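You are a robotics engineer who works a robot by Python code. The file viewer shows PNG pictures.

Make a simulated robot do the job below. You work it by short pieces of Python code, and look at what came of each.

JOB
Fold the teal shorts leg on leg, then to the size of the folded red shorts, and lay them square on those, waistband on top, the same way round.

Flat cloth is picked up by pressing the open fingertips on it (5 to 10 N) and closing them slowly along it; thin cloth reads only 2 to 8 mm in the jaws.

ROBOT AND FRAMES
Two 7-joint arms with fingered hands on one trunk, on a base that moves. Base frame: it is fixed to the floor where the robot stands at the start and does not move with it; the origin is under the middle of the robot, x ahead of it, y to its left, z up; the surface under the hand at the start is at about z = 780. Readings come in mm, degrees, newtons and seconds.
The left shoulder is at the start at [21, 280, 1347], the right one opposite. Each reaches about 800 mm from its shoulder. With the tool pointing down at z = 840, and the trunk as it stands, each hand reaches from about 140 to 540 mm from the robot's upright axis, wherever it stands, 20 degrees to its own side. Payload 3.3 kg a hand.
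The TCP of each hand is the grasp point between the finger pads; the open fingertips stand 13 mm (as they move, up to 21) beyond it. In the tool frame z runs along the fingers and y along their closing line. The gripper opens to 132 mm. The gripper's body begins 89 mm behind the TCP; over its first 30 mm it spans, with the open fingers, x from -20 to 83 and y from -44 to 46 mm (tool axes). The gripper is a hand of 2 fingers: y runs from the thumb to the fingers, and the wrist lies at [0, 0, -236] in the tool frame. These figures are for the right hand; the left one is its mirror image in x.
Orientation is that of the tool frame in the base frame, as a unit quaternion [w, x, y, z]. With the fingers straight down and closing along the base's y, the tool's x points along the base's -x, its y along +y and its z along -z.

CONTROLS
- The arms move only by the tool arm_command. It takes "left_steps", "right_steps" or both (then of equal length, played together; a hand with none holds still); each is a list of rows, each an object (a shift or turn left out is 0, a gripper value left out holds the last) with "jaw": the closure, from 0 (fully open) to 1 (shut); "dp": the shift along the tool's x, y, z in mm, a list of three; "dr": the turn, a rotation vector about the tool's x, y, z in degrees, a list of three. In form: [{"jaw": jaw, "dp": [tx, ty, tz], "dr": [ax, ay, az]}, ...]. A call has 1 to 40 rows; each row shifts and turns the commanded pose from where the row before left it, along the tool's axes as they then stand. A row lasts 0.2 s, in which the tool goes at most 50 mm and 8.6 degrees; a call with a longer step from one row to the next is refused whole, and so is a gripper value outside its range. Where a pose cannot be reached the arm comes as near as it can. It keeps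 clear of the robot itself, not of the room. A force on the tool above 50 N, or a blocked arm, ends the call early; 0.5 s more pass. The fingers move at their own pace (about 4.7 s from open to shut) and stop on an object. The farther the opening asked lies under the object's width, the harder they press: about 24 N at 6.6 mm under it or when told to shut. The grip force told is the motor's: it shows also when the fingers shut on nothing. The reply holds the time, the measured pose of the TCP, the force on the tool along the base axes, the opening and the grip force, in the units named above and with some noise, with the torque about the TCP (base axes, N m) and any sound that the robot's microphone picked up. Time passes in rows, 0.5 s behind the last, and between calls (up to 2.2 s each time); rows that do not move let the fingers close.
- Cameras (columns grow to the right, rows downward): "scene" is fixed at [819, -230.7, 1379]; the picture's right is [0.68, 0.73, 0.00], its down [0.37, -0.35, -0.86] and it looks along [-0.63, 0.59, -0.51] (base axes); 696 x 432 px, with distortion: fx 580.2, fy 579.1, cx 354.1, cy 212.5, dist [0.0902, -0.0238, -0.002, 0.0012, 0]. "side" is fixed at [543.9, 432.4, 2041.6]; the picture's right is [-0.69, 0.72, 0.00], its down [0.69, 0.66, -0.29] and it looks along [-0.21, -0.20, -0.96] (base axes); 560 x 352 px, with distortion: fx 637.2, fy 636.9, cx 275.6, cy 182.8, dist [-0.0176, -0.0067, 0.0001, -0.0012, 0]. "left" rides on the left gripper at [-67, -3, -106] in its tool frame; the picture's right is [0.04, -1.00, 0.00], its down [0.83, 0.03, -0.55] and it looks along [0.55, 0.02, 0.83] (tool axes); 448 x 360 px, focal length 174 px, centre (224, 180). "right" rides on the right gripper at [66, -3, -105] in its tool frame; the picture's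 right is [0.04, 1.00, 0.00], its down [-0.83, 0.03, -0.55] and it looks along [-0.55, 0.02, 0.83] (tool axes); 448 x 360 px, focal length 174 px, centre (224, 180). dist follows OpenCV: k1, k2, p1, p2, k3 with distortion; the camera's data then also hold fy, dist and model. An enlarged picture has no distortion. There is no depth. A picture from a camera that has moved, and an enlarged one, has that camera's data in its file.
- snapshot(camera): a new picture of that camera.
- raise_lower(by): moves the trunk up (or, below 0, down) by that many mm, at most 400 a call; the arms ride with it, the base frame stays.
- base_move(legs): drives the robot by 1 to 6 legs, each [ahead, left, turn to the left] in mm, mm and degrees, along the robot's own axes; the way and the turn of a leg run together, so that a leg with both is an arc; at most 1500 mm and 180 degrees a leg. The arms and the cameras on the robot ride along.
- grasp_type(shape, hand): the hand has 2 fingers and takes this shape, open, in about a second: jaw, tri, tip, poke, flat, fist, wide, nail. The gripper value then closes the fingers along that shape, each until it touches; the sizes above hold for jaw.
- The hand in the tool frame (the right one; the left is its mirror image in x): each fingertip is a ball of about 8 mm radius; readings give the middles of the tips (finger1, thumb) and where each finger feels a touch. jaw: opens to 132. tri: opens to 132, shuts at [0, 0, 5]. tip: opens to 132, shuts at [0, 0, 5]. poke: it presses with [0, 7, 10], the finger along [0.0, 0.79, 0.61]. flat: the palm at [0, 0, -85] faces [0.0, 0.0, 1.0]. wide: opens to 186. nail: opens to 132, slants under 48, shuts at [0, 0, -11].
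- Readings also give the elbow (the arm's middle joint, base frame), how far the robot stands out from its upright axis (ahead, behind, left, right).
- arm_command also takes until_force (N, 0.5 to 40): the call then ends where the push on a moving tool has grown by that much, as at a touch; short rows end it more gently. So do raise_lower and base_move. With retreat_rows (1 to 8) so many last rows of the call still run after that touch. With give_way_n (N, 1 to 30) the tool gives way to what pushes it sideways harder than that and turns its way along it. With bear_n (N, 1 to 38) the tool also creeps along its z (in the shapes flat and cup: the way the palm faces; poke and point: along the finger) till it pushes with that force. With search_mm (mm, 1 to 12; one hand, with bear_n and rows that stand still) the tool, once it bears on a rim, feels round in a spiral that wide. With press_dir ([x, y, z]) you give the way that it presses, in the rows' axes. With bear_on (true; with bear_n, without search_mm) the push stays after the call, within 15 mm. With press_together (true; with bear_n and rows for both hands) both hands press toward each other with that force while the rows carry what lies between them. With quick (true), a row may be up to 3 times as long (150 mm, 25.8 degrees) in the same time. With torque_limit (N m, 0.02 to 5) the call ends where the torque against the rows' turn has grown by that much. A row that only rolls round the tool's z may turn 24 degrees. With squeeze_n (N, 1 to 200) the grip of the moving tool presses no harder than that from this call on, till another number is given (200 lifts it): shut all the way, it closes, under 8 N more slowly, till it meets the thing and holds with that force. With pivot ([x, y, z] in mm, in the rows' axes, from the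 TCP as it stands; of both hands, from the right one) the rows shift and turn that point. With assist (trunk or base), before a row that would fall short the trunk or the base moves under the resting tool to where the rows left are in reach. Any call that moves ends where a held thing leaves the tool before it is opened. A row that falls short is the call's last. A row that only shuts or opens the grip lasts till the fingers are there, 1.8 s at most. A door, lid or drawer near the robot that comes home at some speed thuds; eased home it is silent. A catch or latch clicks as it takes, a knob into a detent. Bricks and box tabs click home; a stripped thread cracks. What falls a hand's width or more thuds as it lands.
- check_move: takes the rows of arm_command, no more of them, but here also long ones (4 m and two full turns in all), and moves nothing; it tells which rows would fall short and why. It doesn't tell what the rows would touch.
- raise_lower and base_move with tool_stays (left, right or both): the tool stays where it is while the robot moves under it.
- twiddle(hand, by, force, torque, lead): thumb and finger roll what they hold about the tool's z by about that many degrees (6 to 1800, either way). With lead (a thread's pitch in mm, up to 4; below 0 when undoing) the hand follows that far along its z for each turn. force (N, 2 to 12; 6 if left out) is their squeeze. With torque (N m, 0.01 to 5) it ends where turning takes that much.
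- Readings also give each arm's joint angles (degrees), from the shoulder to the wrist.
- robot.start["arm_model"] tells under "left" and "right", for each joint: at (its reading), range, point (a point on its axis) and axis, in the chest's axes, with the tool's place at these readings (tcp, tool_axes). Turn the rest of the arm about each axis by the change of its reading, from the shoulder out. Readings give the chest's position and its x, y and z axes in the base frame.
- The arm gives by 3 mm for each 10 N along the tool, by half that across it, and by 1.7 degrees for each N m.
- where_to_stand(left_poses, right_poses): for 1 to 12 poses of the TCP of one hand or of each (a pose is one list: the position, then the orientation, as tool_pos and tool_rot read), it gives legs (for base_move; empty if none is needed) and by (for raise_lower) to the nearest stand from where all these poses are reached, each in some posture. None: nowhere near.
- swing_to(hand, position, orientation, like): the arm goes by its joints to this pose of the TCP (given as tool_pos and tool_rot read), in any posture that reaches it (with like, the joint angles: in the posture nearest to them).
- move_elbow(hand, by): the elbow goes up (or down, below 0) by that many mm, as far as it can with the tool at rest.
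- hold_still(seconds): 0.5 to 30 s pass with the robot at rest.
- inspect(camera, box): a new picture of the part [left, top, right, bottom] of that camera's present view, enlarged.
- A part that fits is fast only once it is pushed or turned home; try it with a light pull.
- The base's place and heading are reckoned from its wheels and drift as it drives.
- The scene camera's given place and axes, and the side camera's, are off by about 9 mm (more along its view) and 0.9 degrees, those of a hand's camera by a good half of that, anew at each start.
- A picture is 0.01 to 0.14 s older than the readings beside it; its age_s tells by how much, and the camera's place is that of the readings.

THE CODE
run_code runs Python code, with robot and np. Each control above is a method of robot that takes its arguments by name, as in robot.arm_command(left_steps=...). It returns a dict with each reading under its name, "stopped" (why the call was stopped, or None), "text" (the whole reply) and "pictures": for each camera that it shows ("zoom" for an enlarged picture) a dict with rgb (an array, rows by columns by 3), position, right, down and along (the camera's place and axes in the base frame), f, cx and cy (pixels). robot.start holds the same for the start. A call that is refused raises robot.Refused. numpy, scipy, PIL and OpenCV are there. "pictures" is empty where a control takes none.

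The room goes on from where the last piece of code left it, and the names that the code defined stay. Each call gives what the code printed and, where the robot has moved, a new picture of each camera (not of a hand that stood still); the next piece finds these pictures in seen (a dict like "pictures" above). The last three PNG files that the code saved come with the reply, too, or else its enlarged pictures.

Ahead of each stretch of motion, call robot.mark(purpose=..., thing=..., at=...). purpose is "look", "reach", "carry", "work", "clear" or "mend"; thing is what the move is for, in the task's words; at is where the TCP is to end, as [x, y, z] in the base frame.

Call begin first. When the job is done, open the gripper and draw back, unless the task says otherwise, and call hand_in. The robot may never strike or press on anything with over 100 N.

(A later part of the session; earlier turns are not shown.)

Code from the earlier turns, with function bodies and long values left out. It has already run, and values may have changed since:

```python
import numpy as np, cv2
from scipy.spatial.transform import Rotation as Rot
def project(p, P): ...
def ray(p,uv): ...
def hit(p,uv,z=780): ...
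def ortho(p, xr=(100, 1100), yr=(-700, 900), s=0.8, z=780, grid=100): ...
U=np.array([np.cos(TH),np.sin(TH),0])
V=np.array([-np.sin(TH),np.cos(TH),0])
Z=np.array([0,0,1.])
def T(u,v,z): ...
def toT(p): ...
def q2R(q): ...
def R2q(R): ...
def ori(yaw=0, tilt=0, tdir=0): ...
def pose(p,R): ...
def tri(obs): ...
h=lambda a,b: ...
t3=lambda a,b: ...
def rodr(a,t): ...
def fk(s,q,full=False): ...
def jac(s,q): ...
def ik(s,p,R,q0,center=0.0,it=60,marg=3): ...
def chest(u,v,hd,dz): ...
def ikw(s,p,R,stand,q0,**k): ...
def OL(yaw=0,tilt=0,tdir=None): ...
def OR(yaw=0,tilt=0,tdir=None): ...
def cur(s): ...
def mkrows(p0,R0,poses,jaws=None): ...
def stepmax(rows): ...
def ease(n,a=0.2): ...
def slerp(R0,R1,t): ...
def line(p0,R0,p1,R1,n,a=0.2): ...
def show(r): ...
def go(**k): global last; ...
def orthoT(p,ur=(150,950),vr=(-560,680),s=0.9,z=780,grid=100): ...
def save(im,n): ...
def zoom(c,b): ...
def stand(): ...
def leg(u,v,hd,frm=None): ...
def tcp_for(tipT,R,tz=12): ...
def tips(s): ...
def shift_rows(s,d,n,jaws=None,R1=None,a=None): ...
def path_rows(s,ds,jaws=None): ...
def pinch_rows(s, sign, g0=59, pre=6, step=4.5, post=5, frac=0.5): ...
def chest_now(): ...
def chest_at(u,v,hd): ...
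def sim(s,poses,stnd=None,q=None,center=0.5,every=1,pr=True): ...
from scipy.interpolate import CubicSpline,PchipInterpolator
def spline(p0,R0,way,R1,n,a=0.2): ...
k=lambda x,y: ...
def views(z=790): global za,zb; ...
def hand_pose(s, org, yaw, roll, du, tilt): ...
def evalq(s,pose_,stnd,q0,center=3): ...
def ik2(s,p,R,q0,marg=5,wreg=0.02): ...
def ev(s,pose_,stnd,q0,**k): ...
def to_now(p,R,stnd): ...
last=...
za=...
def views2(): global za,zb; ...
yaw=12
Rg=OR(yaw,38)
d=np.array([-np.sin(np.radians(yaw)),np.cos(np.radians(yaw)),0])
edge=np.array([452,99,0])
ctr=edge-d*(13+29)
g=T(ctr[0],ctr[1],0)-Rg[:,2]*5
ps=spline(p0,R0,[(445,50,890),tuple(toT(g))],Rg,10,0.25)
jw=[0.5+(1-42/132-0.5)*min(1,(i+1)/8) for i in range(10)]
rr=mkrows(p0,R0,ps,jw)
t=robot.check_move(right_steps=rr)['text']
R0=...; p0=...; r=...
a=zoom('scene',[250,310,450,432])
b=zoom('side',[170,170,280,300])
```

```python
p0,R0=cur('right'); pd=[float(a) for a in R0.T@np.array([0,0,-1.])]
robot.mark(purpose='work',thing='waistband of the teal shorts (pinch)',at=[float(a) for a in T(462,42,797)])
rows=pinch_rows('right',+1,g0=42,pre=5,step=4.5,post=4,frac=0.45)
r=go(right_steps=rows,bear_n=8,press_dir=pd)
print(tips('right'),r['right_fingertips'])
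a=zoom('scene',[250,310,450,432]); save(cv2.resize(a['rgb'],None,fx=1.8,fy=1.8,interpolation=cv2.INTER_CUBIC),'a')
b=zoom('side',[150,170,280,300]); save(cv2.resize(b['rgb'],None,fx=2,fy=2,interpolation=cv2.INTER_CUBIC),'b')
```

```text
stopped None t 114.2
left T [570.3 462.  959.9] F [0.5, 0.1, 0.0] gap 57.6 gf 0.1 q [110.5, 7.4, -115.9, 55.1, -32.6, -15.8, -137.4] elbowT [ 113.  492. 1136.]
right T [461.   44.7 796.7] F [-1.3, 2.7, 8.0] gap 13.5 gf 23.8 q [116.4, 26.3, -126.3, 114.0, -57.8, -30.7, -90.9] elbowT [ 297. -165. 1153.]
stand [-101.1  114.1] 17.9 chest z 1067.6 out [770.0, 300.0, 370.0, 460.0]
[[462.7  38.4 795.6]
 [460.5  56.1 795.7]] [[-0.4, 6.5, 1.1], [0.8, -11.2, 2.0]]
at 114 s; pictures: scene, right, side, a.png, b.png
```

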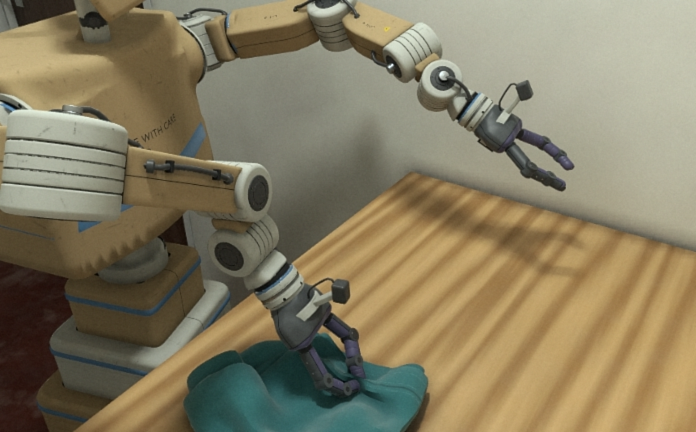

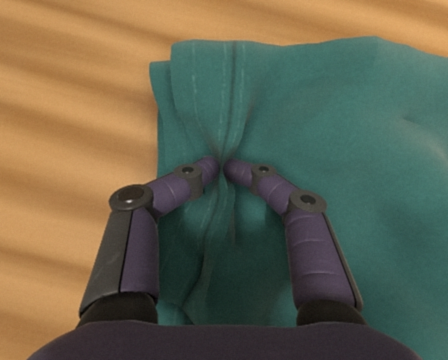

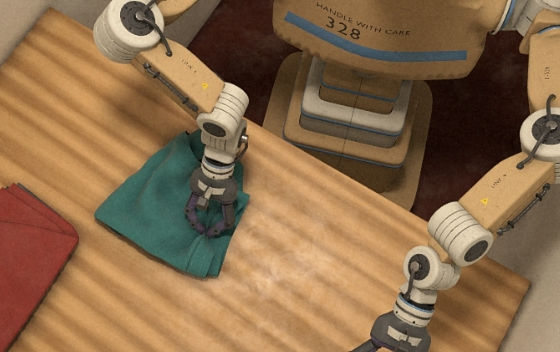

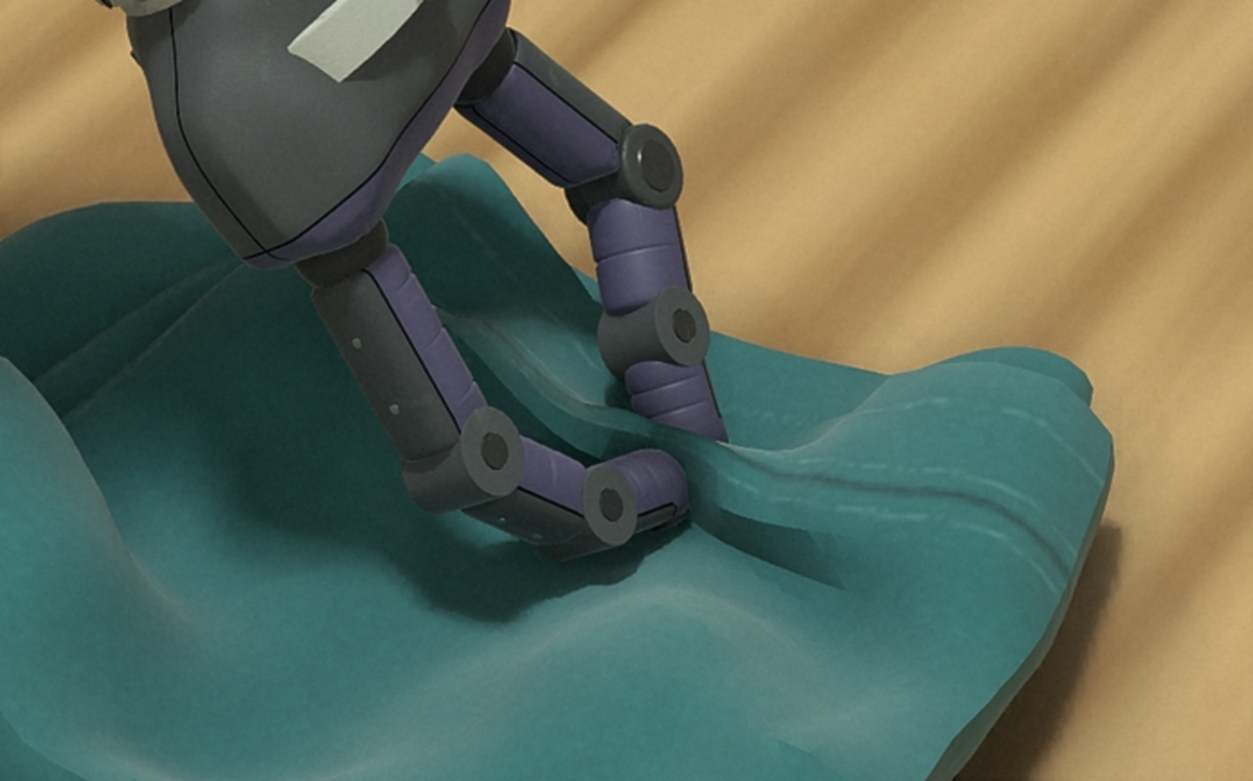

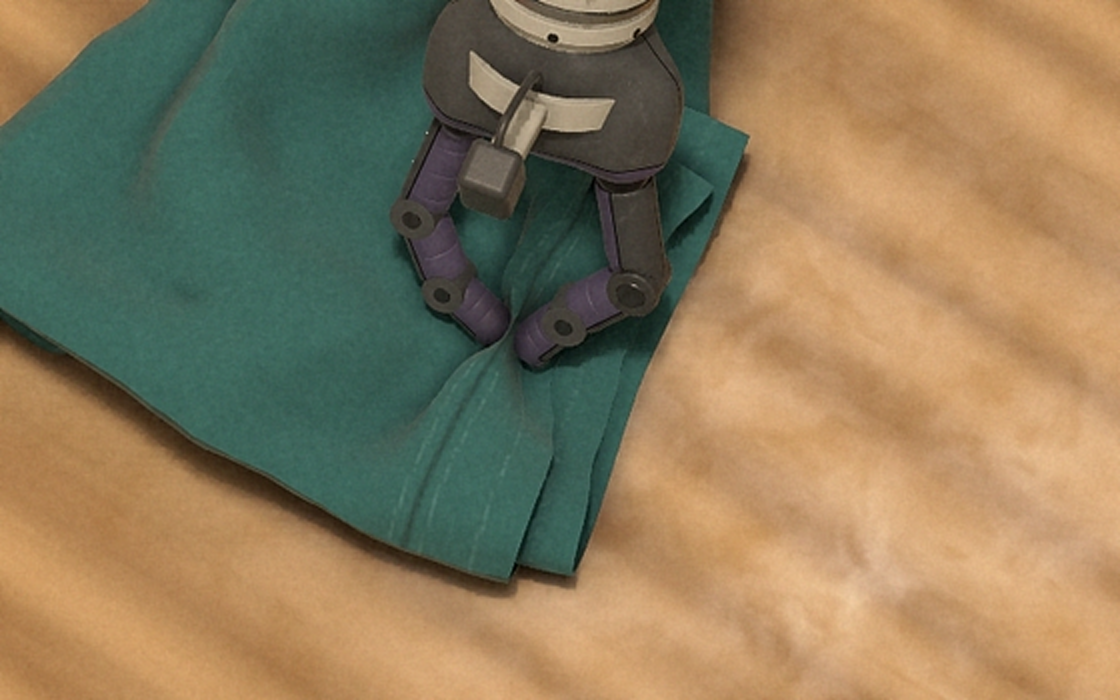

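```python
qc=np.array(last['right_joint angles']); st_=stand()
def OB(yaw,pitch,lean=0,cam='left'):
    # closing line along the band (U turned by yaw); pitch>0: fingers lean to the left (+V); lean>0: fingers lean away from the robot
    R=OR(90,0) if cam=='left' else OR(-90,0)
    R=Rot.from_rotvec(U*np.radians(pitch)).as_matrix()@R
    R=Rot.from_rotvec(-V*np.radians(lean)).as_matrix()@R
    return Rot.from_euler('z',yaw,degrees=True).as_matrix()@R
print(toT(OB(0,40)[:,2]).round(2),toT(OB(0,0,20)[:,2]).round(2))
for cam in ('left','right'):
    q=qc.copy(); q[6]+= -70 if cam=='left' else 90
    for (pt,yaw,pi) in [((462,85,797),12,0),((462,85,797),12,20),((450,170,1000),5,35),((440,50,1200),0,55),((440,-40,1240),0,60),((440,180,1030),0,50),((440,50,980),0,65),((440,-50,880),0,70)]:
        q,e,W,pc=ev('right',(T(*pt),OB(yaw,pi,0,cam)),st_,q,marg=4)
        print(cam,pt,pi,q.round(),round(e),'elb',W[3].round(),'wrC',pc[5].round())
```

```text
[-0.    0.64 -0.77] [ 0.34  0.   -0.94]
left (462, 85, 797) 0 [ 126.    4. -143.   87.  -41.   23. -168.] 68 elb [ 268.  -64. 1199.] wrC [ 438. -174.   -2.]
left (462, 85, 797) 20 [ 124.   16. -143.   88.  -28.   25. -168.] 73 elb [ 284. -124. 1189.] wrC [ 451. -232.   -2.]
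left (450, 170, 1000) 35 [ 135.   16. -140.   68.  -15.   56. -168.] 0 elb [ 258. -134. 1236.] wrC [ 480. -249.  165.]
left (440, 50, 1200) 55 [ 152.   38. -135.   66.  -17.   73. -165.] 0 elb [ 207. -254. 1261.] wrC [ 393. -413.  301.]
left (440, -40, 1240) 60 [ 156.   43. -140.   55.  -15.   88. -167.] 0 elb [ 196. -282. 1254.] wrC [ 361. -509.  321.]
left (440, 180, 1030) 50 [ 136.   29. -133.   82.   -9.   42. -162.] 0 elb [ 258. -195. 1227.] wrC [ 449. -277.  151.]
left (440, 50, 980) 65 [ 128.   53. -143.   86.   13.   51. -168.] 25 elb [ 249. -301. 1154.] wrC [ 433. -437.   46.]
left (440, -50, 880) 70 [ 101.   61. -143.   68.   45.   64. -168.] 21 elb [ 245. -328. 1063.] wrC [ 407. -549.  -91.]
right (462, 85, 797) 0 [ 111.    1. -133.   49.  -66.   40.  -34.] 0 elb [ 285.  -40. 1131.] wrC [ 508. -202.    7.]
right (462, 85, 797) 20 [ 109.   21. -121.   63.  -55.   36.  -34.] 0 elb [ 306. -138. 1122.] wrC [ 501. -282.   -8.]
right (450, 170, 1000) 35 [ 124.   17. -110.   56.  -62.   49.  -21.] 0 elb [ 278. -122. 1201.] wrC [ 480. -249.  165.]
right (440, 50, 1200) 55 [ 146.   32. -118.   50.  -65.   74.  -24.] 0 elb [ 225. -216. 1261.] wrC [ 393. -413.  301.]
right (440, -40, 1240) 60 [ 153.   35. -139.   43.  -50.   95.  -19.] 0 elb [ 206. -244. 1268.] wrC [ 360. -509.  321.]
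right (440, 180, 1030) 50 [ 128.   33. -114.   80.  -31.   40.    5.] 0 elb [ 273. -203. 1199.] wrC [ 449. -277.  151.]
right (440, 50, 980) 65 [ 120.   62. -117.   94.  -19.   43.   -9.] 0 elb [ 236. -332. 1121.] wrC [ 408. -432.   45.]
right (440, -50, 880) 70 [ 104.   72. -123.   84.   -6.   57.  -22.] 0 elb [ 211. -364. 1071.] wrC [ 384. -535.  -76.]
at 114 s; pictures: none, as the robot has not moved
```

```python
robot.mark(purpose='mend',thing='waistband of the teal shorts (grip anew through all layers)',at=[float(a) for a in T(462,85,797)])
rows=[{'dp':[0,-2.2,0],'jaw':1-g_/132} for g_ in (17,22,27,32,37,42)]
p0,R0=cur('right'); p1=p0+R0@np.array([0,-13.2,0])
ps=spline(p1,R0,[(458,60,835),(460,72,868),(462,84,862)],OB(12,0,0,'right'),16,0.15)
# no turn until the tips are clear
ps=[(p,slerp(R0,OB(12,0,0,'right'),max(0,(i-1.5)/13.5))) for i,(p,R) in enumerate(ps)]
jw=[None,None]+[1-(42+48*min(1,(i+1)/11))/132 for i in range(14)]
rr=rows+mkrows(p1,R0,ps,jw); print(stepmax(rr)); t=robot.check_move(right_steps=rr)['text'];print(t)
if 'short' not in t and stepmax(rr)[1]<8.6:
    r=go(right_steps=rr)
    P13=dict(seen)
    save(orthoT(P13['right'],(280,620),(-120,220),2.6,800,50),'a')
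    zb=zoom('side',[120,130,300,320]); save(orthoT(zb,(280,620),(-120,220),2.6,795,50),'b')
```

```text
(np.float64(8.0), np.float64(7.1))
every row is in reach
right fingertips at the last pose, as now bent (base frame): [[431.0, 171.0, 857.0], [447.0, 177.0, 856.0]]
stopped None t 119.9
left T [570.7 461.7 959.9] F [0.3, 0.2, 0.1] gap 57.6 gf 0.1 q [110.6, 7.6, -115.9, 55.5, -32.6, -16.0, -137.3] elbowT [ 112.  492. 1137.]
right T [463.   81.5 858.2] F [-0.4, -0.3, -0.3] gap 87.0 gf 0.0 q [117.6, -0.1, -133.0, 46.7, -74.8, 45.6, -40.4] elbowT [ 273.  -36. 1164.]
stand [-101.1  114.1] 17.9 chest z 1067.9 out [770.0, 300.0, 370.0, 340.0]
at 120 s; pictures: scene, right, side, a.png, b.png
```

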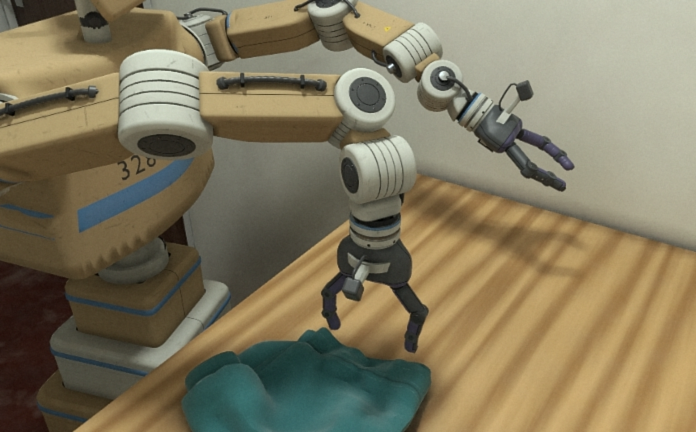

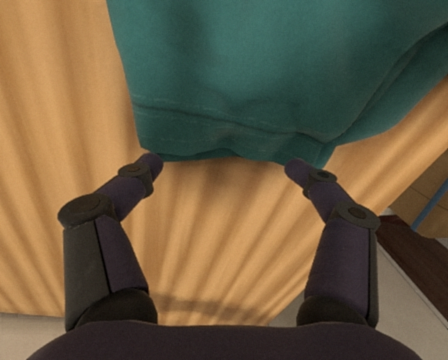

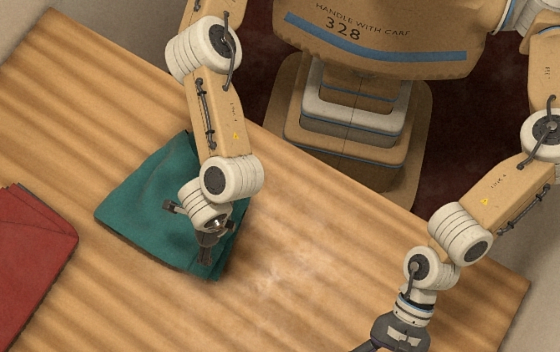

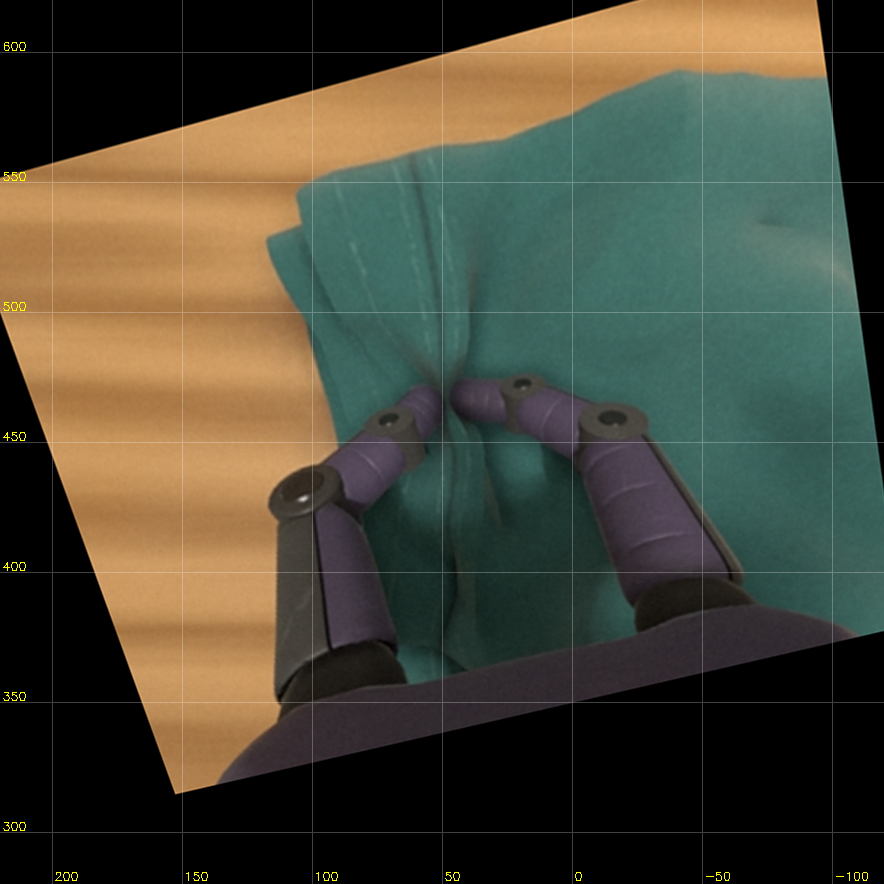

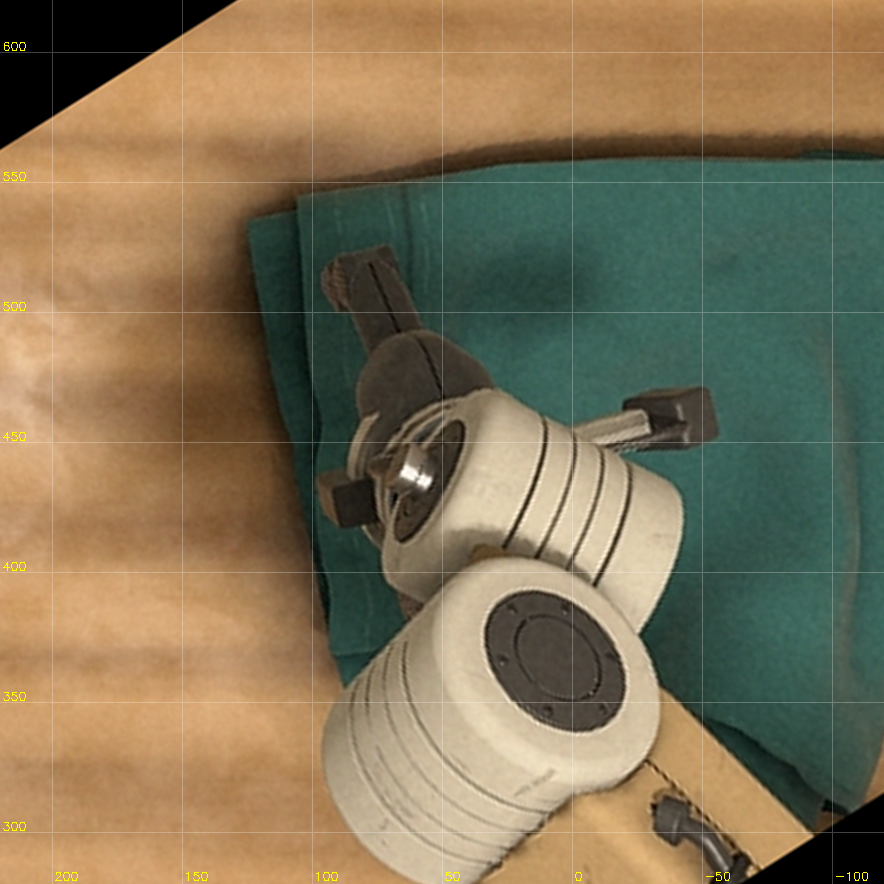

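```python
p0,R0=cur('right'); Rg=OB(7,0,0,'right'); g=T(463,82,820)
ps=line(p0,R0,g,Rg,4,0.25)+[(g-Z*3*i,Rg) for i in range(1,11)]
r=go(right_steps=mkrows(p0,R0,ps),until_force=4)
print(tips('right'),r['right_fingertips'],toT(r['right_ft_torque']).round(3))
```

```text
stopped stopped in row 13 (right hand): the force on the tool changed by as much as was asked; the commanded pose now lies on the row's line, as far along as the tool got t 123.7
left T [570.6 461.7 959.7] F [0.3, 0.2, 0.2] gap 57.6 gf 0.1 q [110.6, 7.5, -115.9, 55.4, -32.6, -16.0, -137.3] elbowT [ 112.  492. 1137.]
right T [462.3  81.6 800.6] F [-0.1, -0.1, 2.2] gap 90.0 gf 0.1 q [110.5, 3.2, -127.0, 49.7, -72.0, 35.1, -32.2] elbowT [ 287.  -47. 1132.]
stand [-101.1  114.1] 17.9 chest z 1067.9 out [770.0, 300.0, 370.0, 350.0]
[[409.2  74.6 795.8]
 [515.7  88.3 796.1]] [[0.5, 53.5, 5.0], [-0.2, -53.9, 4.3]] [-0.002  0.041  0.   ]
at 124 s; pictures: scene, right, side
```

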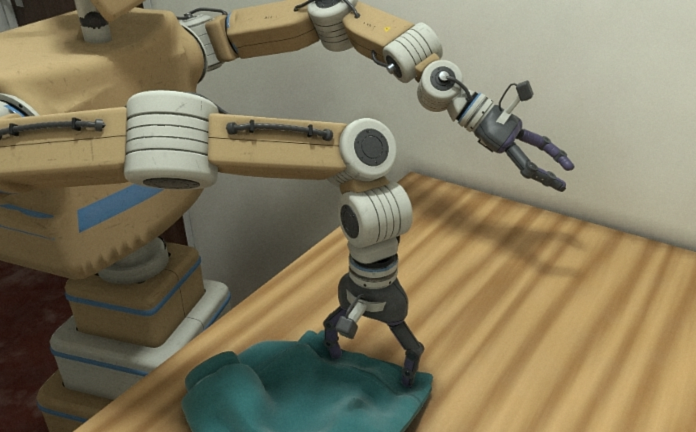

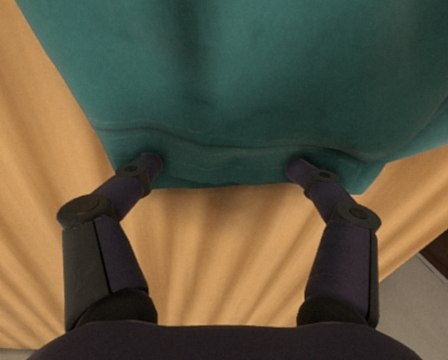

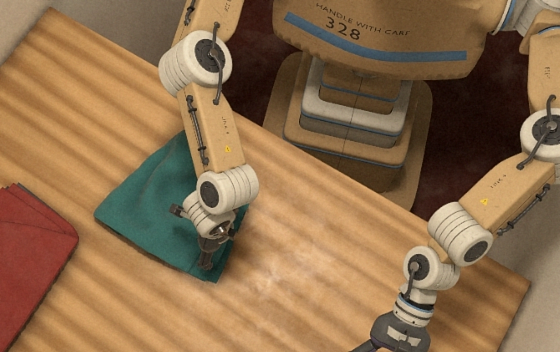

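```python
robot.mark(purpose='work',thing='waistband of the teal shorts (pinch)',at=[float(a) for a in T(462,82,797)])
rows=pinch_rows('right',0,g0=90,pre=5,step=5,post=3)
r=go(right_steps=rows,bear_n=8)
print(tips('right'),r['right_fingertips'])
a=zoom('scene',[280,300,460,432]); save(cv2.resize(a['rgb'],None,fx=1.8,fy=1.8,interpolation=cv2.INTER_CUBIC),'a')
b=zoom('right',[130,100,320,260]); save(cv2.resize(b['rgb'],None,fx=2,fy=2,interpolation=cv2.INTER_CUBIC),'b')
```

```text
stopped None t 133.6
left T [570.4 461.9 959.9] F [0.3, 0.4, 0.4] gap 57.6 gf 0.1 q [110.5, 7.5, -115.9, 55.3, -32.6, -15.9, -137.3] elbowT [ 112.  492. 1137.]
right T [463.4  82.2 796.5] F [0.8, 0.3, 8.4] gap 16.8 gf 24.1 q [109.9, 3.4, -126.7, 49.9, -71.5, 34.1, -31.9] elbowT [ 288.  -48. 1129.]
stand [-101.1  114.1] 17.9 chest z 1068.0 out [770.0, 300.0, 370.0, 350.0]
[[453.4  81.5 794. ]
 [476.4  83.6 794.5]] [[-0.5, 10.0, 2.5], [0.2, -13.1, 2.1]]
at 134 s; pictures: scene, right, side, a.png, b.png
```

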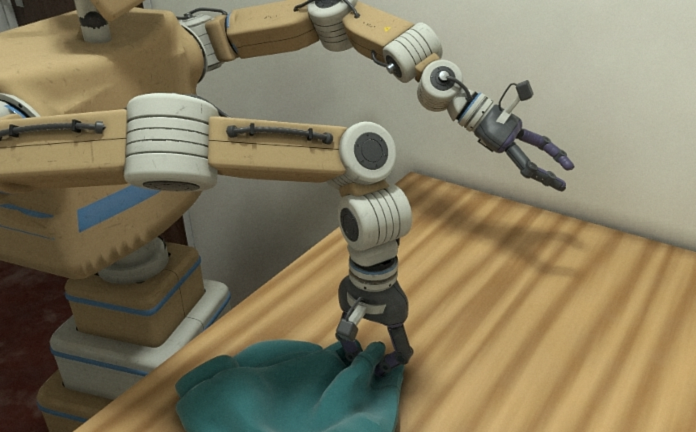

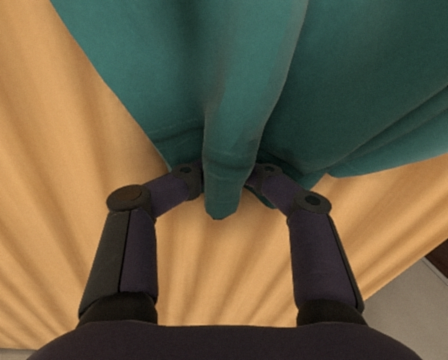

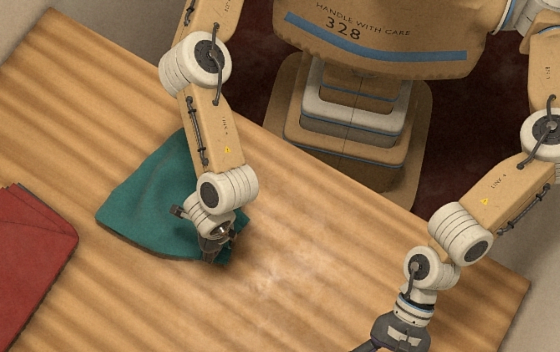

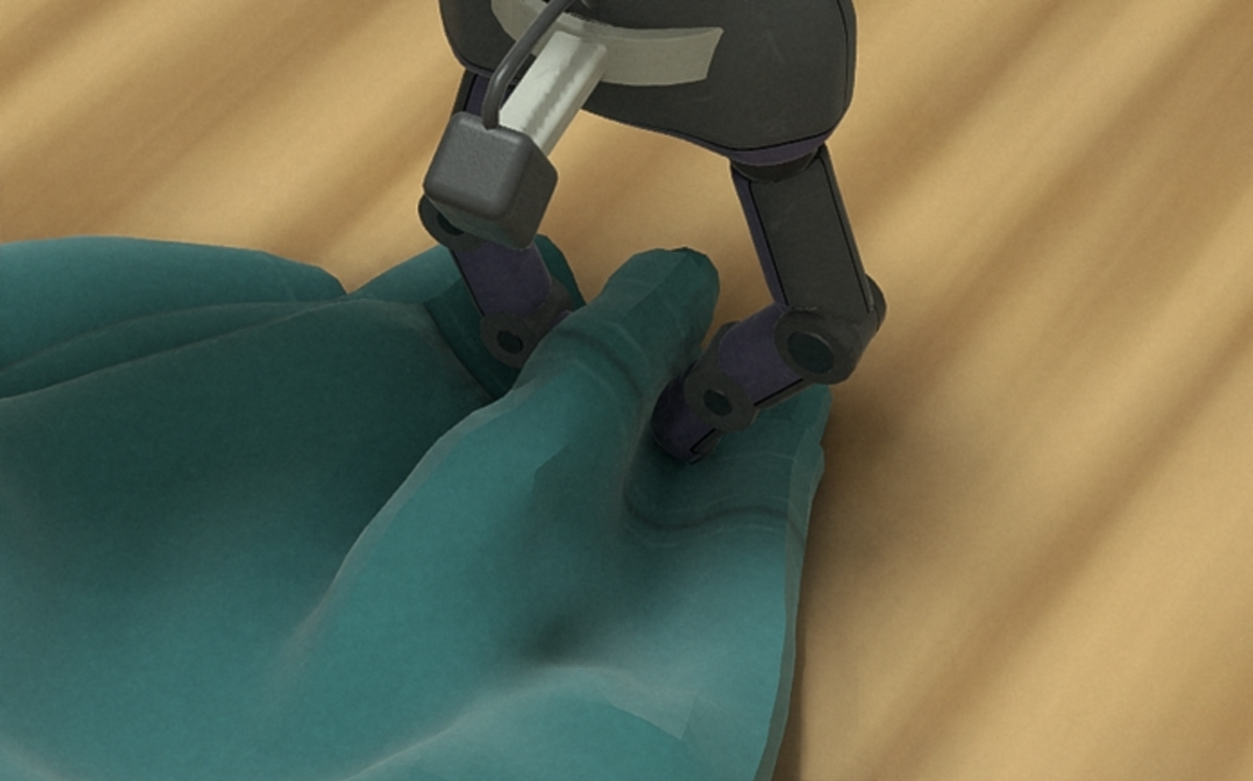

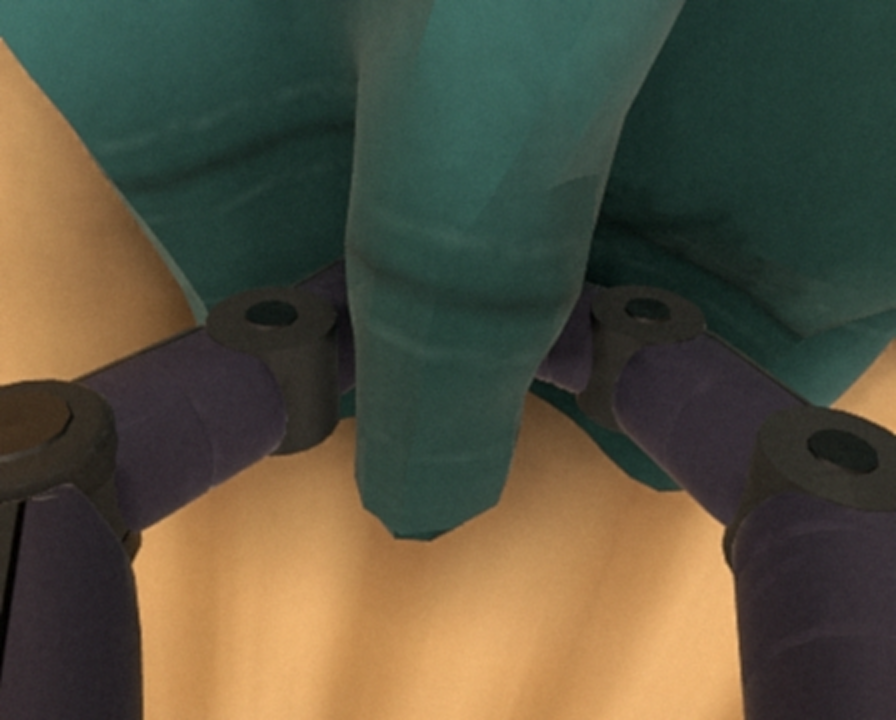

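```python
p0,R0=cur('right')
ps=spline(p0,R0,[(460,85,880),(455,70,1020),(450,20,1160),(445,-30,1275)],OB(0,60,0,'right'),26,0.2)
rr=mkrows(p0,R0,ps); t=robot.check_move(right_steps=rr)['text'];print(t,stepmax(rr))
sim('right',ps,every=5)
def views3():
    global za,zb
    za=zoom('scene',[0,0,520,432]); save(cv2.resize(za['rgb'],None,fx=1.8,fy=1.8,interpolation=cv2.INTER_CUBIC),'a')
    zb=zoom('side',[0,30,360,352]); save(cv2.resize(zb['rgb'],None,fx=2,fy=2,interpolation=cv2.INTER_CUBIC),'b')
if 'short' not in t:
    robot.mark(purpose='mend',thing='teal shorts (let the legs hang straight)',at=[float(a) for a in ps[-1][0]])
    r=go(right_steps=rr); views3()
```

```text
every row is in reach
right fingertips at the last pose, as now bent (base frame): [[434.0, 59.0, 1271.0], [456.0, 64.0, 1271.0]] (np.float64(22.5), np.float64(2.7))
  right 0 [463.  82. 802.] [ 110.    2. -128.   48.  -71.   36.  -33.] err 0 0 elb [ 288.  -45. 1128.] wr [ 462.   80. 1038.]
  right 5 [460.  85. 889.] [ 120.   13. -119.   57.  -73.   39.  -32.] err 0 0 elb [ 287. -100. 1178.] wr [ 461.   39. 1121.]
  right 10 [ 456.   74. 1001.] [ 131.   21. -117.   57.  -75.   50.  -34.] err 0 0 elb [ 267. -148. 1223.] wr [ 459.  -24. 1215.]
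  right 15 [ 452.   42. 1107.] [ 143.   24. -129.   51.  -71.   72.  -36.] err 0 0 elb [ 237. -178. 1259.] wr [ 455. -104. 1293.]
  right 20 [ 448.   -2. 1211.] [ 151.   28. -141.   42.  -52.   93.  -22.] err 0 0 elb [ 215. -206. 1276.] wr [ 449. -187. 1358.]
  right 25 [ 445.  -30. 1275.] [ 151.   31. -140.   32.  -34.  101.   -3.] err 0 0 elb [ 215. -220. 1271.] wr [ 445. -235. 1393.]
stopped None t 139.9
left T [570.9 460.8 959.9] F [0.1, 0.3, 0.3] gap 57.6 gf 0.1 q [110.5, 7.6, -115.9, 55.3, -32.6, -15.9, -137.3] elbowT [ 112.  492. 1137.]
right T [ 446.3  -30.6 1271.9] F [-0.3, -0.2, -2.7] gap 16.2 gf 24.1 q [151.5, 31.4, -140.0, 32.8, -34.5, 101.4, -3.4] elbowT [ 211. -222. 1272.]
stand [-101.1  114.1] 17.9 chest z 1067.7 out [770.0, 300.0, 370.0, 560.0]
at 140 s; pictures: scene, right, side, a.png, b.png
```

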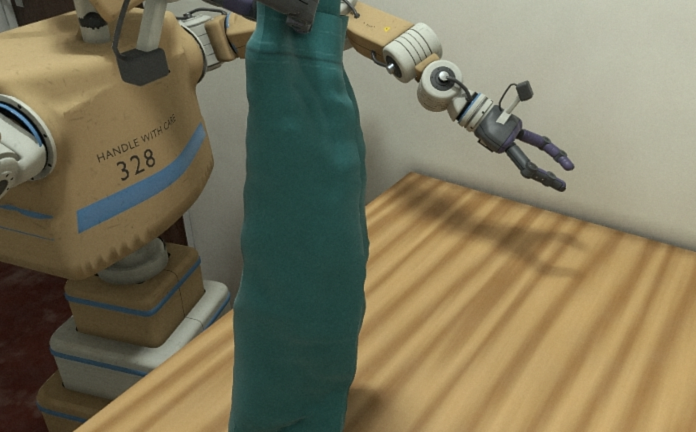

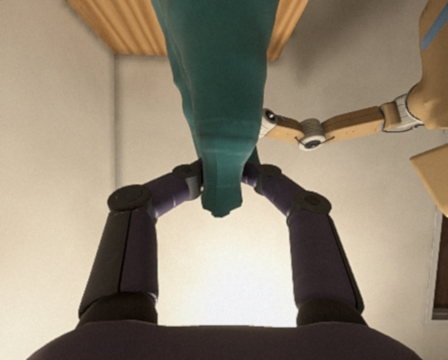

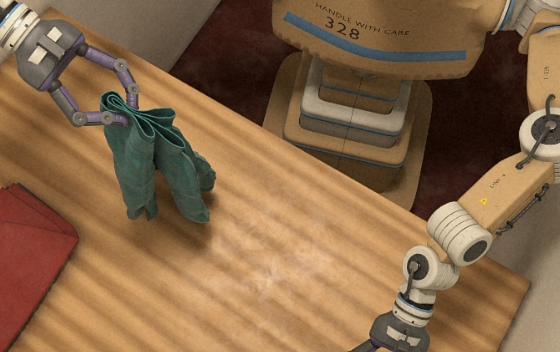

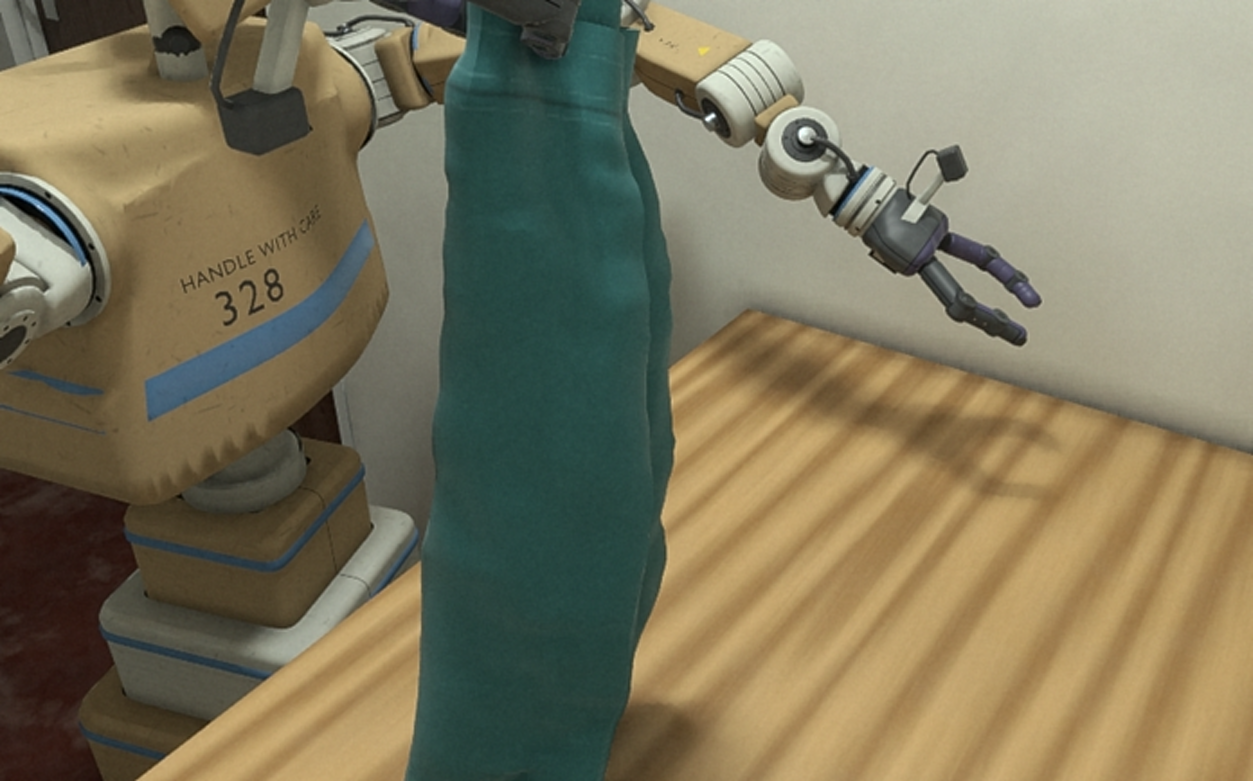

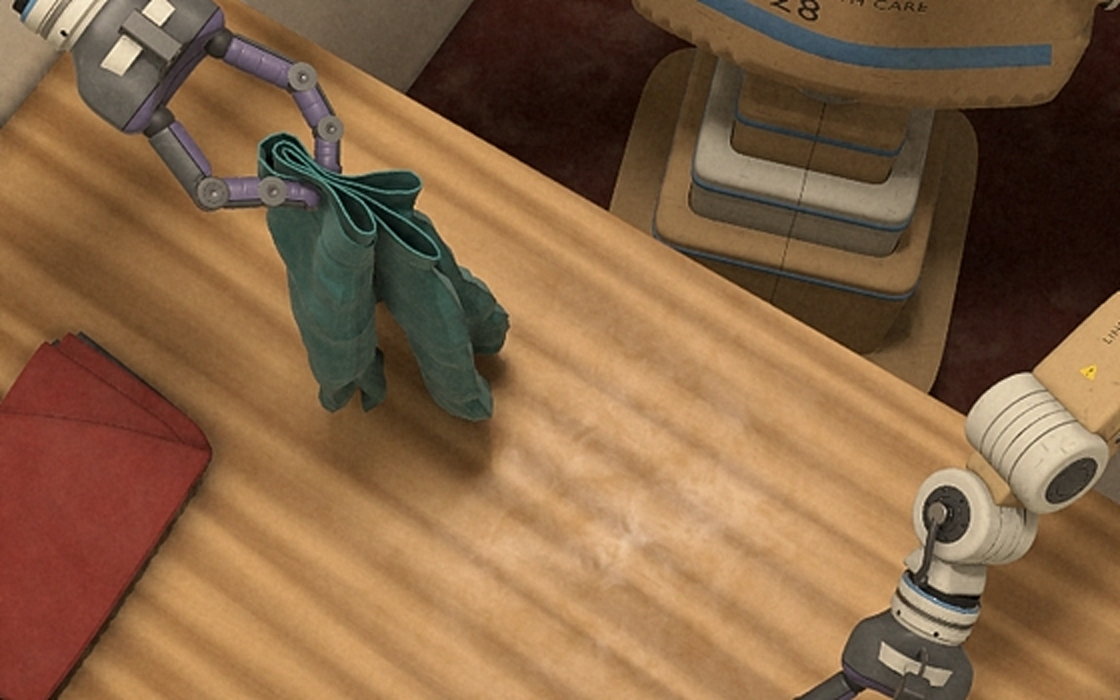

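```python
b=zoom('side',[95,80,235,235]); save(cv2.resize(b['rgb'],None,fx=2.6,fy=2.6,interpolation=cv2.INTER_CUBIC),'a')
c=zoom('right',[140,0,320,130]); save(cv2.resize(c['rgb'],None,fx=2,fy=2,interpolation=cv2.INTER_CUBIC),'b')
for nm,uv in [('far upper',(332,408)),('far lower',(370,410)),('near lower',(487,417)),('near upper',(503,335))]:
    print(nm,[toT(hit(zb,h(*uv),z)).round() for z in (800,830)])
for nm,uv in [('ridge',(272,140)),('far',(368,230)),('near lower',(437,255)),('near upper',(418,178))]:
    print(nm,toT(hit(zb,h(*uv),1285)).round())
```

```text
far upper [array([518., -85., 800.]), array([520., -75., 830.])]
far lower [array([501., -54., 800.]), array([503., -45., 830.])]
near lower [array([448.,  41., 800.]), array([452.,  48., 830.])]
near upper [array([375.,  10., 800.]), array([381.,  17., 830.])]
ridge [ 443.  -56. 1285.]
far [ 459.   26. 1285.]
near lower [ 451.   69. 1285.]
near upper [ 417.   32. 1285.]
at 143 s; pictures: a.png, b.png
```

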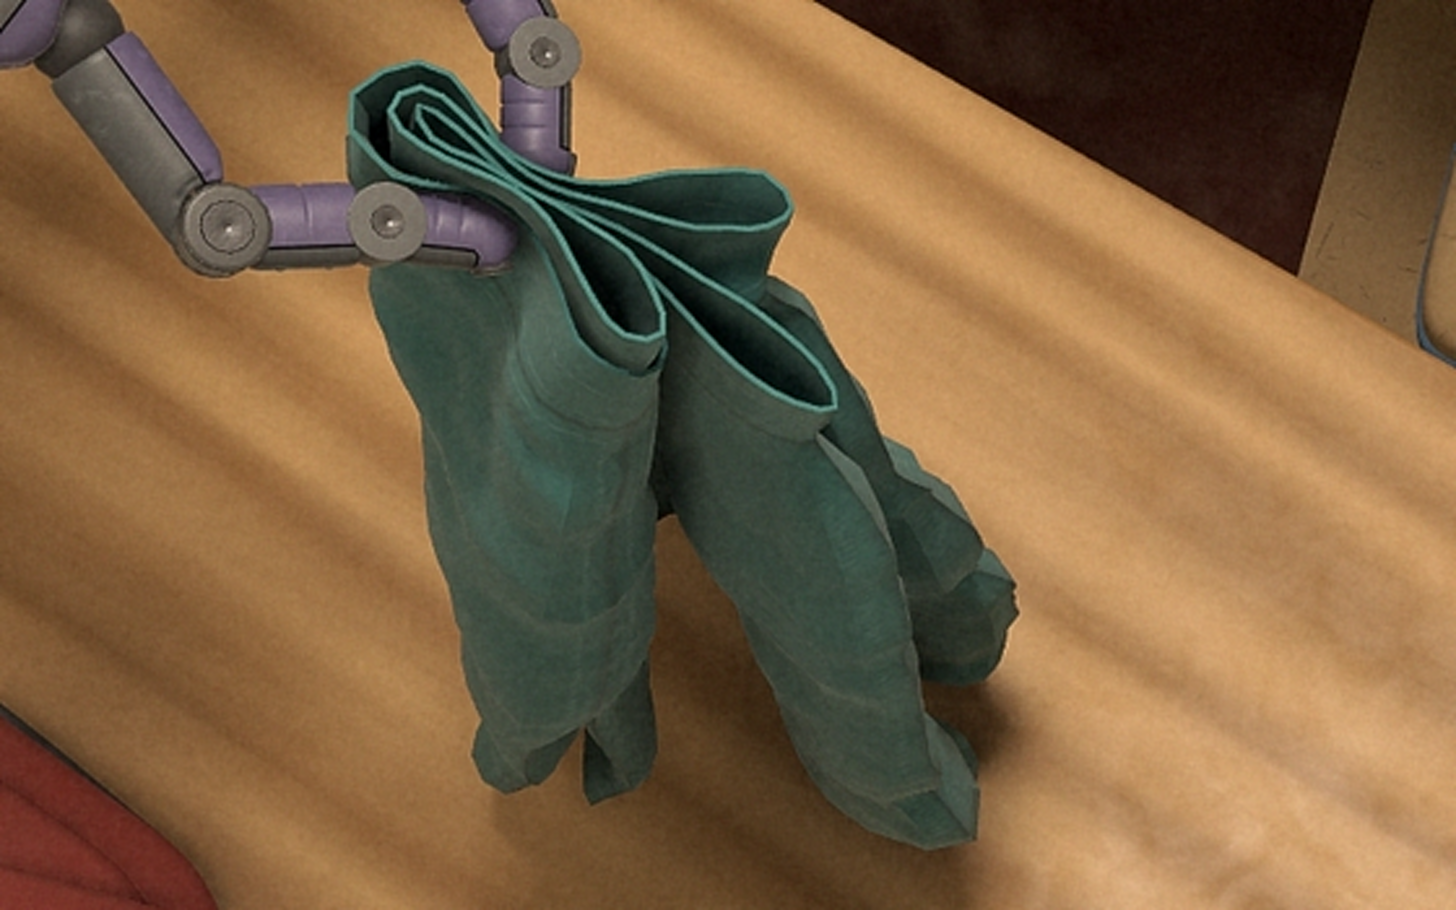

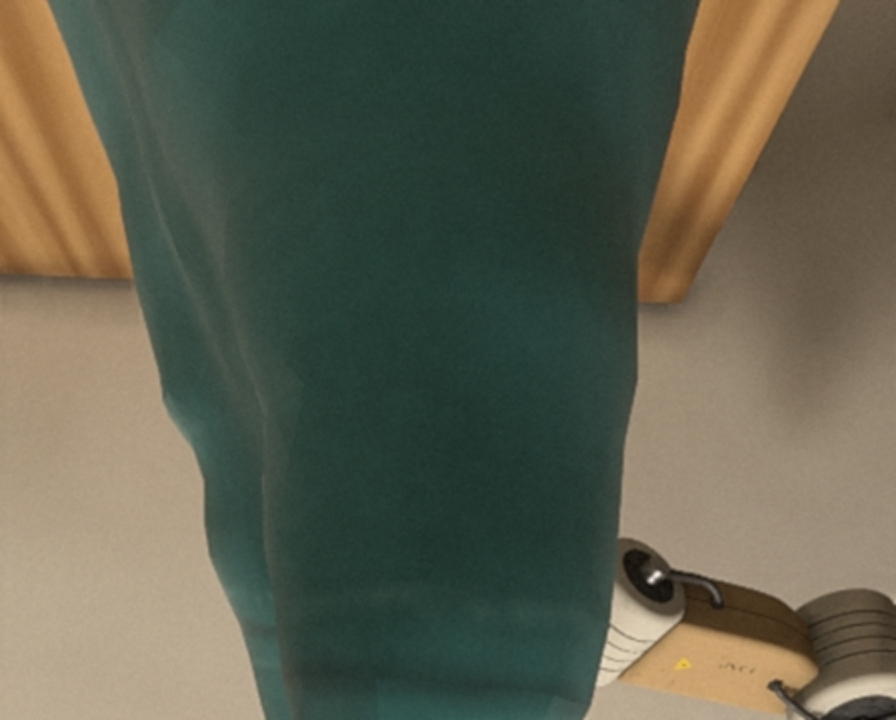

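```python
def poly(way,n,a=0.15):
    # way: list of (pos in table coords or array, R); smooth path through them
    P=np.array([w[0] for w in way]); d=np.r_[0,np.cumsum(np.linalg.norm(np.diff(P,axis=0),axis=1)+1e-3)]; d/=d[-1]
    cs=CubicSpline(d,P,bc_type='natural'); out=[]
    for t in ease(n,a):
        i=min(np.searchsorted(d,t,side='right')-1,len(d)-2)
        out.append((cs(t),slerp(way[i][1],way[i+1][1],(t-d[i])/(d[i+1]-d[i]))))
    return out
B=lambda y,p,l=0:OB(y,p,l,'right')
for st_ in [(-20,130,18),(20,130,18),(0,150,14)]:
    print(st_); q=np.array(last['right_joint angles'])
    for pt,R in [((446,-30,1272),B(0,60)),((400,-160,1272),B(24,62)),((410,-110,1235),B(24,62)),((435,0,1150),B(22,60)),((460,130,1030),B(18,55)),((480,240,930),B(12,45)),((490,310,860),B(8,35))]:
        q,e,W,pc=ev('right',(T(*pt),R),st_,q,marg=4)
        print('  ',pt,q.round(),round(e),'elb',W[3].round(),'wr',W[5].round())
```

```text
(-20, 130, 18)
   (446, -30, 1272) [ 166.   33. -143.   50.  -80.   98.  -42.] 3 elb [ 243. -237. 1298.] wr [ 448. -234. 1388.]
   (400, -160, 1272) [ 166.   64. -134.   61.   10.  111.   35.] 34 elb [ 241. -350. 1196.] wr [ 458. -349. 1357.]
   (410, -110, 1235) [ 162.   57. -139.   62.    0.  111.   19.] 2 elb [ 255. -326. 1218.] wr [ 493. -301. 1345.]
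   (435, 0, 1150) [ 156.   53. -143.   82.   -1.   85.   10.] 0 elb [ 273. -308. 1220.] wr [ 512. -190. 1268.]
   (460, 130, 1030) [ 140.   40. -141.   90.    2.   57.    8.] 0 elb [ 328. -237. 1217.] wr [ 520.  -54. 1166.]
   (480, 240, 930) [ 127.   19. -138.   81.   -1.   40.   13.] 0 elb [ 363. -123. 1198.] wr [ 515.   76. 1097.]
   (490, 310, 860) [ 117.   -1. -139.   62.   -7.   40.   18.] 0 elb [ 358.  -22. 1159.] wr [ 509.  176. 1054.]
(20, 130, 18)
   (446, -30, 1272) [ 166.   52. -111.   71.  -80.   72.  -19.] 8 elb [ 277. -308. 1253.] wr [ 444. -234. 1381.]
   (400, -160, 1272) [ 166.   74. -108.   81.  -80.   86.  -29.] 94 elb [ 266. -374. 1164.] wr [ 441. -329. 1294.]
   (410, -110, 1235) [ 166.   66. -119.   81.  -80.   88.  -39.] 58 elb [ 276. -353. 1197.] wr [ 467. -289. 1293.]
   (435, 0, 1150) [ 147.   58. -109.   85.  -69.   77.  -32.] 0 elb [ 323. -313. 1202.] wr [ 512. -190. 1268.]
   (460, 130, 1030) [121.  51. -98.  99. -43.  47. -10.] 0 elb [ 382. -269. 1155.] wr [ 520.  -54. 1166.]
   (480, 240, 930) [ 113.   29. -102.   90.  -40.   28.   -5.] 0 elb [ 422. -159. 1145.] wr [ 515.   76. 1097.]
   (490, 310, 860) [ 109.    7. -108.   71.  -42.   25.   -3.] 0 elb [ 416.  -50. 1132.] wr [ 509.  176. 1054.]
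(0, 150, 14)
   (446, -30, 1272) [ 166.   35. -140.   53.  -74.   97.  -36.] 0 elb [ 237. -238. 1296.] wr [ 446. -235. 1390.]
   (400, -160, 1272) [ 166.   63. -135.   62.    4.  111.   28.] 38 elb [ 228. -343. 1202.] wr [ 450. -349. 1356.]
   (410, -110, 1235) [ 159.   57. -135.   63.    0.  111.   18.] 7 elb [ 249. -320. 1216.] wr [ 488. -301. 1342.]
   (435, 0, 1150) [ 154.   52. -140.   82.    3.   87.   13.] 0 elb [ 270. -301. 1219.] wr [ 512. -190. 1268.]
   (460, 130, 1030) [ 139.   38. -140.   91.    5.   58.    8.] 0 elb [ 324. -232. 1220.] wr [ 520.  -54. 1166.]
   (480, 240, 930) [ 127.   17. -138.   84.    1.   40.   13.] 0 elb [ 362. -120. 1203.] wr [ 515.   76. 1097.]
   (490, 310, 860) [ 119.   -2. -139.   66.   -5.   39.   19.] 0 elb [ 361.  -21. 1166.] wr [ 509.  176. 1054.]
at 143 s; pictures: none, as the robot has not moved
```

```python
robot.mark(purpose='mend',thing='teal shorts (lay the strip out flat again)',at=[float(a) for a in T(490,310,865)])
last=robot.raise_lower(by=130,tool_stays='right'); show(last)
last=robot.base_move(legs=[leg(-10,135,17)],tool_stays='right'); show(last)
p0,R0=cur('right')
way1=[(p0,R0),(T(400,-165,1272),B(26,60))]
ps1=poly(way1,9,0.3)
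way2=[ps1[-1],(T(412,-110,1238),B(26,60)),(T(437,0,1150),B(24,58)),(T(462,130,1035),B(20,52)),(T(482,240,935),B(14,44)),(T(492,310,870),B(10,35))]
ps2=poly(way2,30,0.15)
rr=mkrows(p0,R0,ps1+ps2); t=robot.check_move(right_steps=rr)['text'];print(t,stepmax(rr))
sim('right',ps1+ps2,every=5)
```

```text
stopped None t 145.9
left T [ 571.1  460.4 1089.8] F [0.5, -0.1, 0.2] gap 57.6 gf 0.1 q [107.1, 4.8, -119.0, 49.6, -30.8, -11.8, -136.7] elbowT [ 107.  477. 1263.]
right T [ 446.4  -31.  1270.7] F [-0.3, -0.2, -2.9] gap 16.2 gf 24.1 q [144.7, 52.0, -127.6, 68.2, -42.9, 71.8, -14.2] elbowT [ 199. -308. 1345.]
stand [-101.1  114.1] 17.9 chest z 1197.2 out [770.0, 300.0, 350.0, 570.0]
stopped None t 148.5
left T [ 667.3  470.8 1091. ] F [0.5, 0.2, 0.1] gap 57.6 gf 0.1 q [107.1, 4.8, -119.0, 49.5, -30.8, -11.7, -136.8] elbowT [ 205.  495. 1263.]
right T [ 444.7  -31.2 1271.8] F [-0.4, -0.2, -2.3] gap 16.2 gf 24.3 q [156.9, 67.3, -122.0, 93.0, -53.6, 62.7, -9.5] elbowT [ 236. -352. 1314.]
stand [-11.1 136.6] 16.9 chest z 1197.1 out [770.0, 280.0, 350.0, 610.0]
right hand would fall short: row 5, 6, 7, 8, 9, 33, 34, 35, 36, 37, 38, 39 (row 5: joint 3 at its end (1 is at the shoulder); short by 20.0 mm and 4.0 degrees; another posture of the arm reaches the last pose; with assist the robot looks for a place from which the rows are in reach)
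right fingertips at the last pose, as now bent (base frame): [[411.0, 399.0, 868.0], [431.0, 408.0, 867.0]] (np.float64(23.6), np.float64(3.7))
  right 0 [ 443.  -37. 1272.] [ 155.   66. -121.   91.  -56.   64.  -13.] err 0 0 elb [ 242. -354. 1313.] wr [ 448. -242. 1390.]
  right 5 [ 413. -126. 1272.] [ 161.   59. -143.   76.  -77.   88.  -59.] err 31 7 elb [ 240. -338. 1341.] wr [ 463. -306. 1362.]
  right 10 [ 403. -150. 1263.] [ 161.   63. -143.   80.  -77.   88.  -63.] err 52 12 elb [ 238. -349. 1327.] wr [ 461. -310. 1342.]
  right 15 [ 423.  -62. 1202.] [ 149.   52. -144.   78.  -61.   90.  -56.] err 0 0 elb [ 275. -306. 1345.] wr [ 509. -246. 1324.]
  right 20 [ 442.   27. 1127.] [ 121.   56. -109.   87.  -54.   64.  -39.] err 0 0 elb [ 320. -299. 1277.] wr [ 520. -155. 1256.]
  right 25 [ 459.  114. 1050.] [ 105.   46. -101.   87.  -46.   47.  -31.] err 0 0 elb [ 359. -249. 1242.] wr [ 525.  -62. 1192.]
  right 30 [475. 200. 971.] [  95.   30. -100.   77.  -43.   33.  -28.] err 0 0 elb [ 386. -167. 1208.] wr [ 523.   35. 1133.]
  right 35 [489. 285. 893.] [  89.    6. -105.   51.  -43.   29.  -27.] err 0 0 elb [ 376.  -47. 1178.] wr [ 518.  142. 1079.]
  right 38 [492. 310. 870.] [  87.   -6. -111.   35.  -43.   34.  -27.] err 0 0 elb [ 353.    6. 1166.] wr [ 515.  176. 1064.]
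at 149 s; pictures: scene, left, side
```

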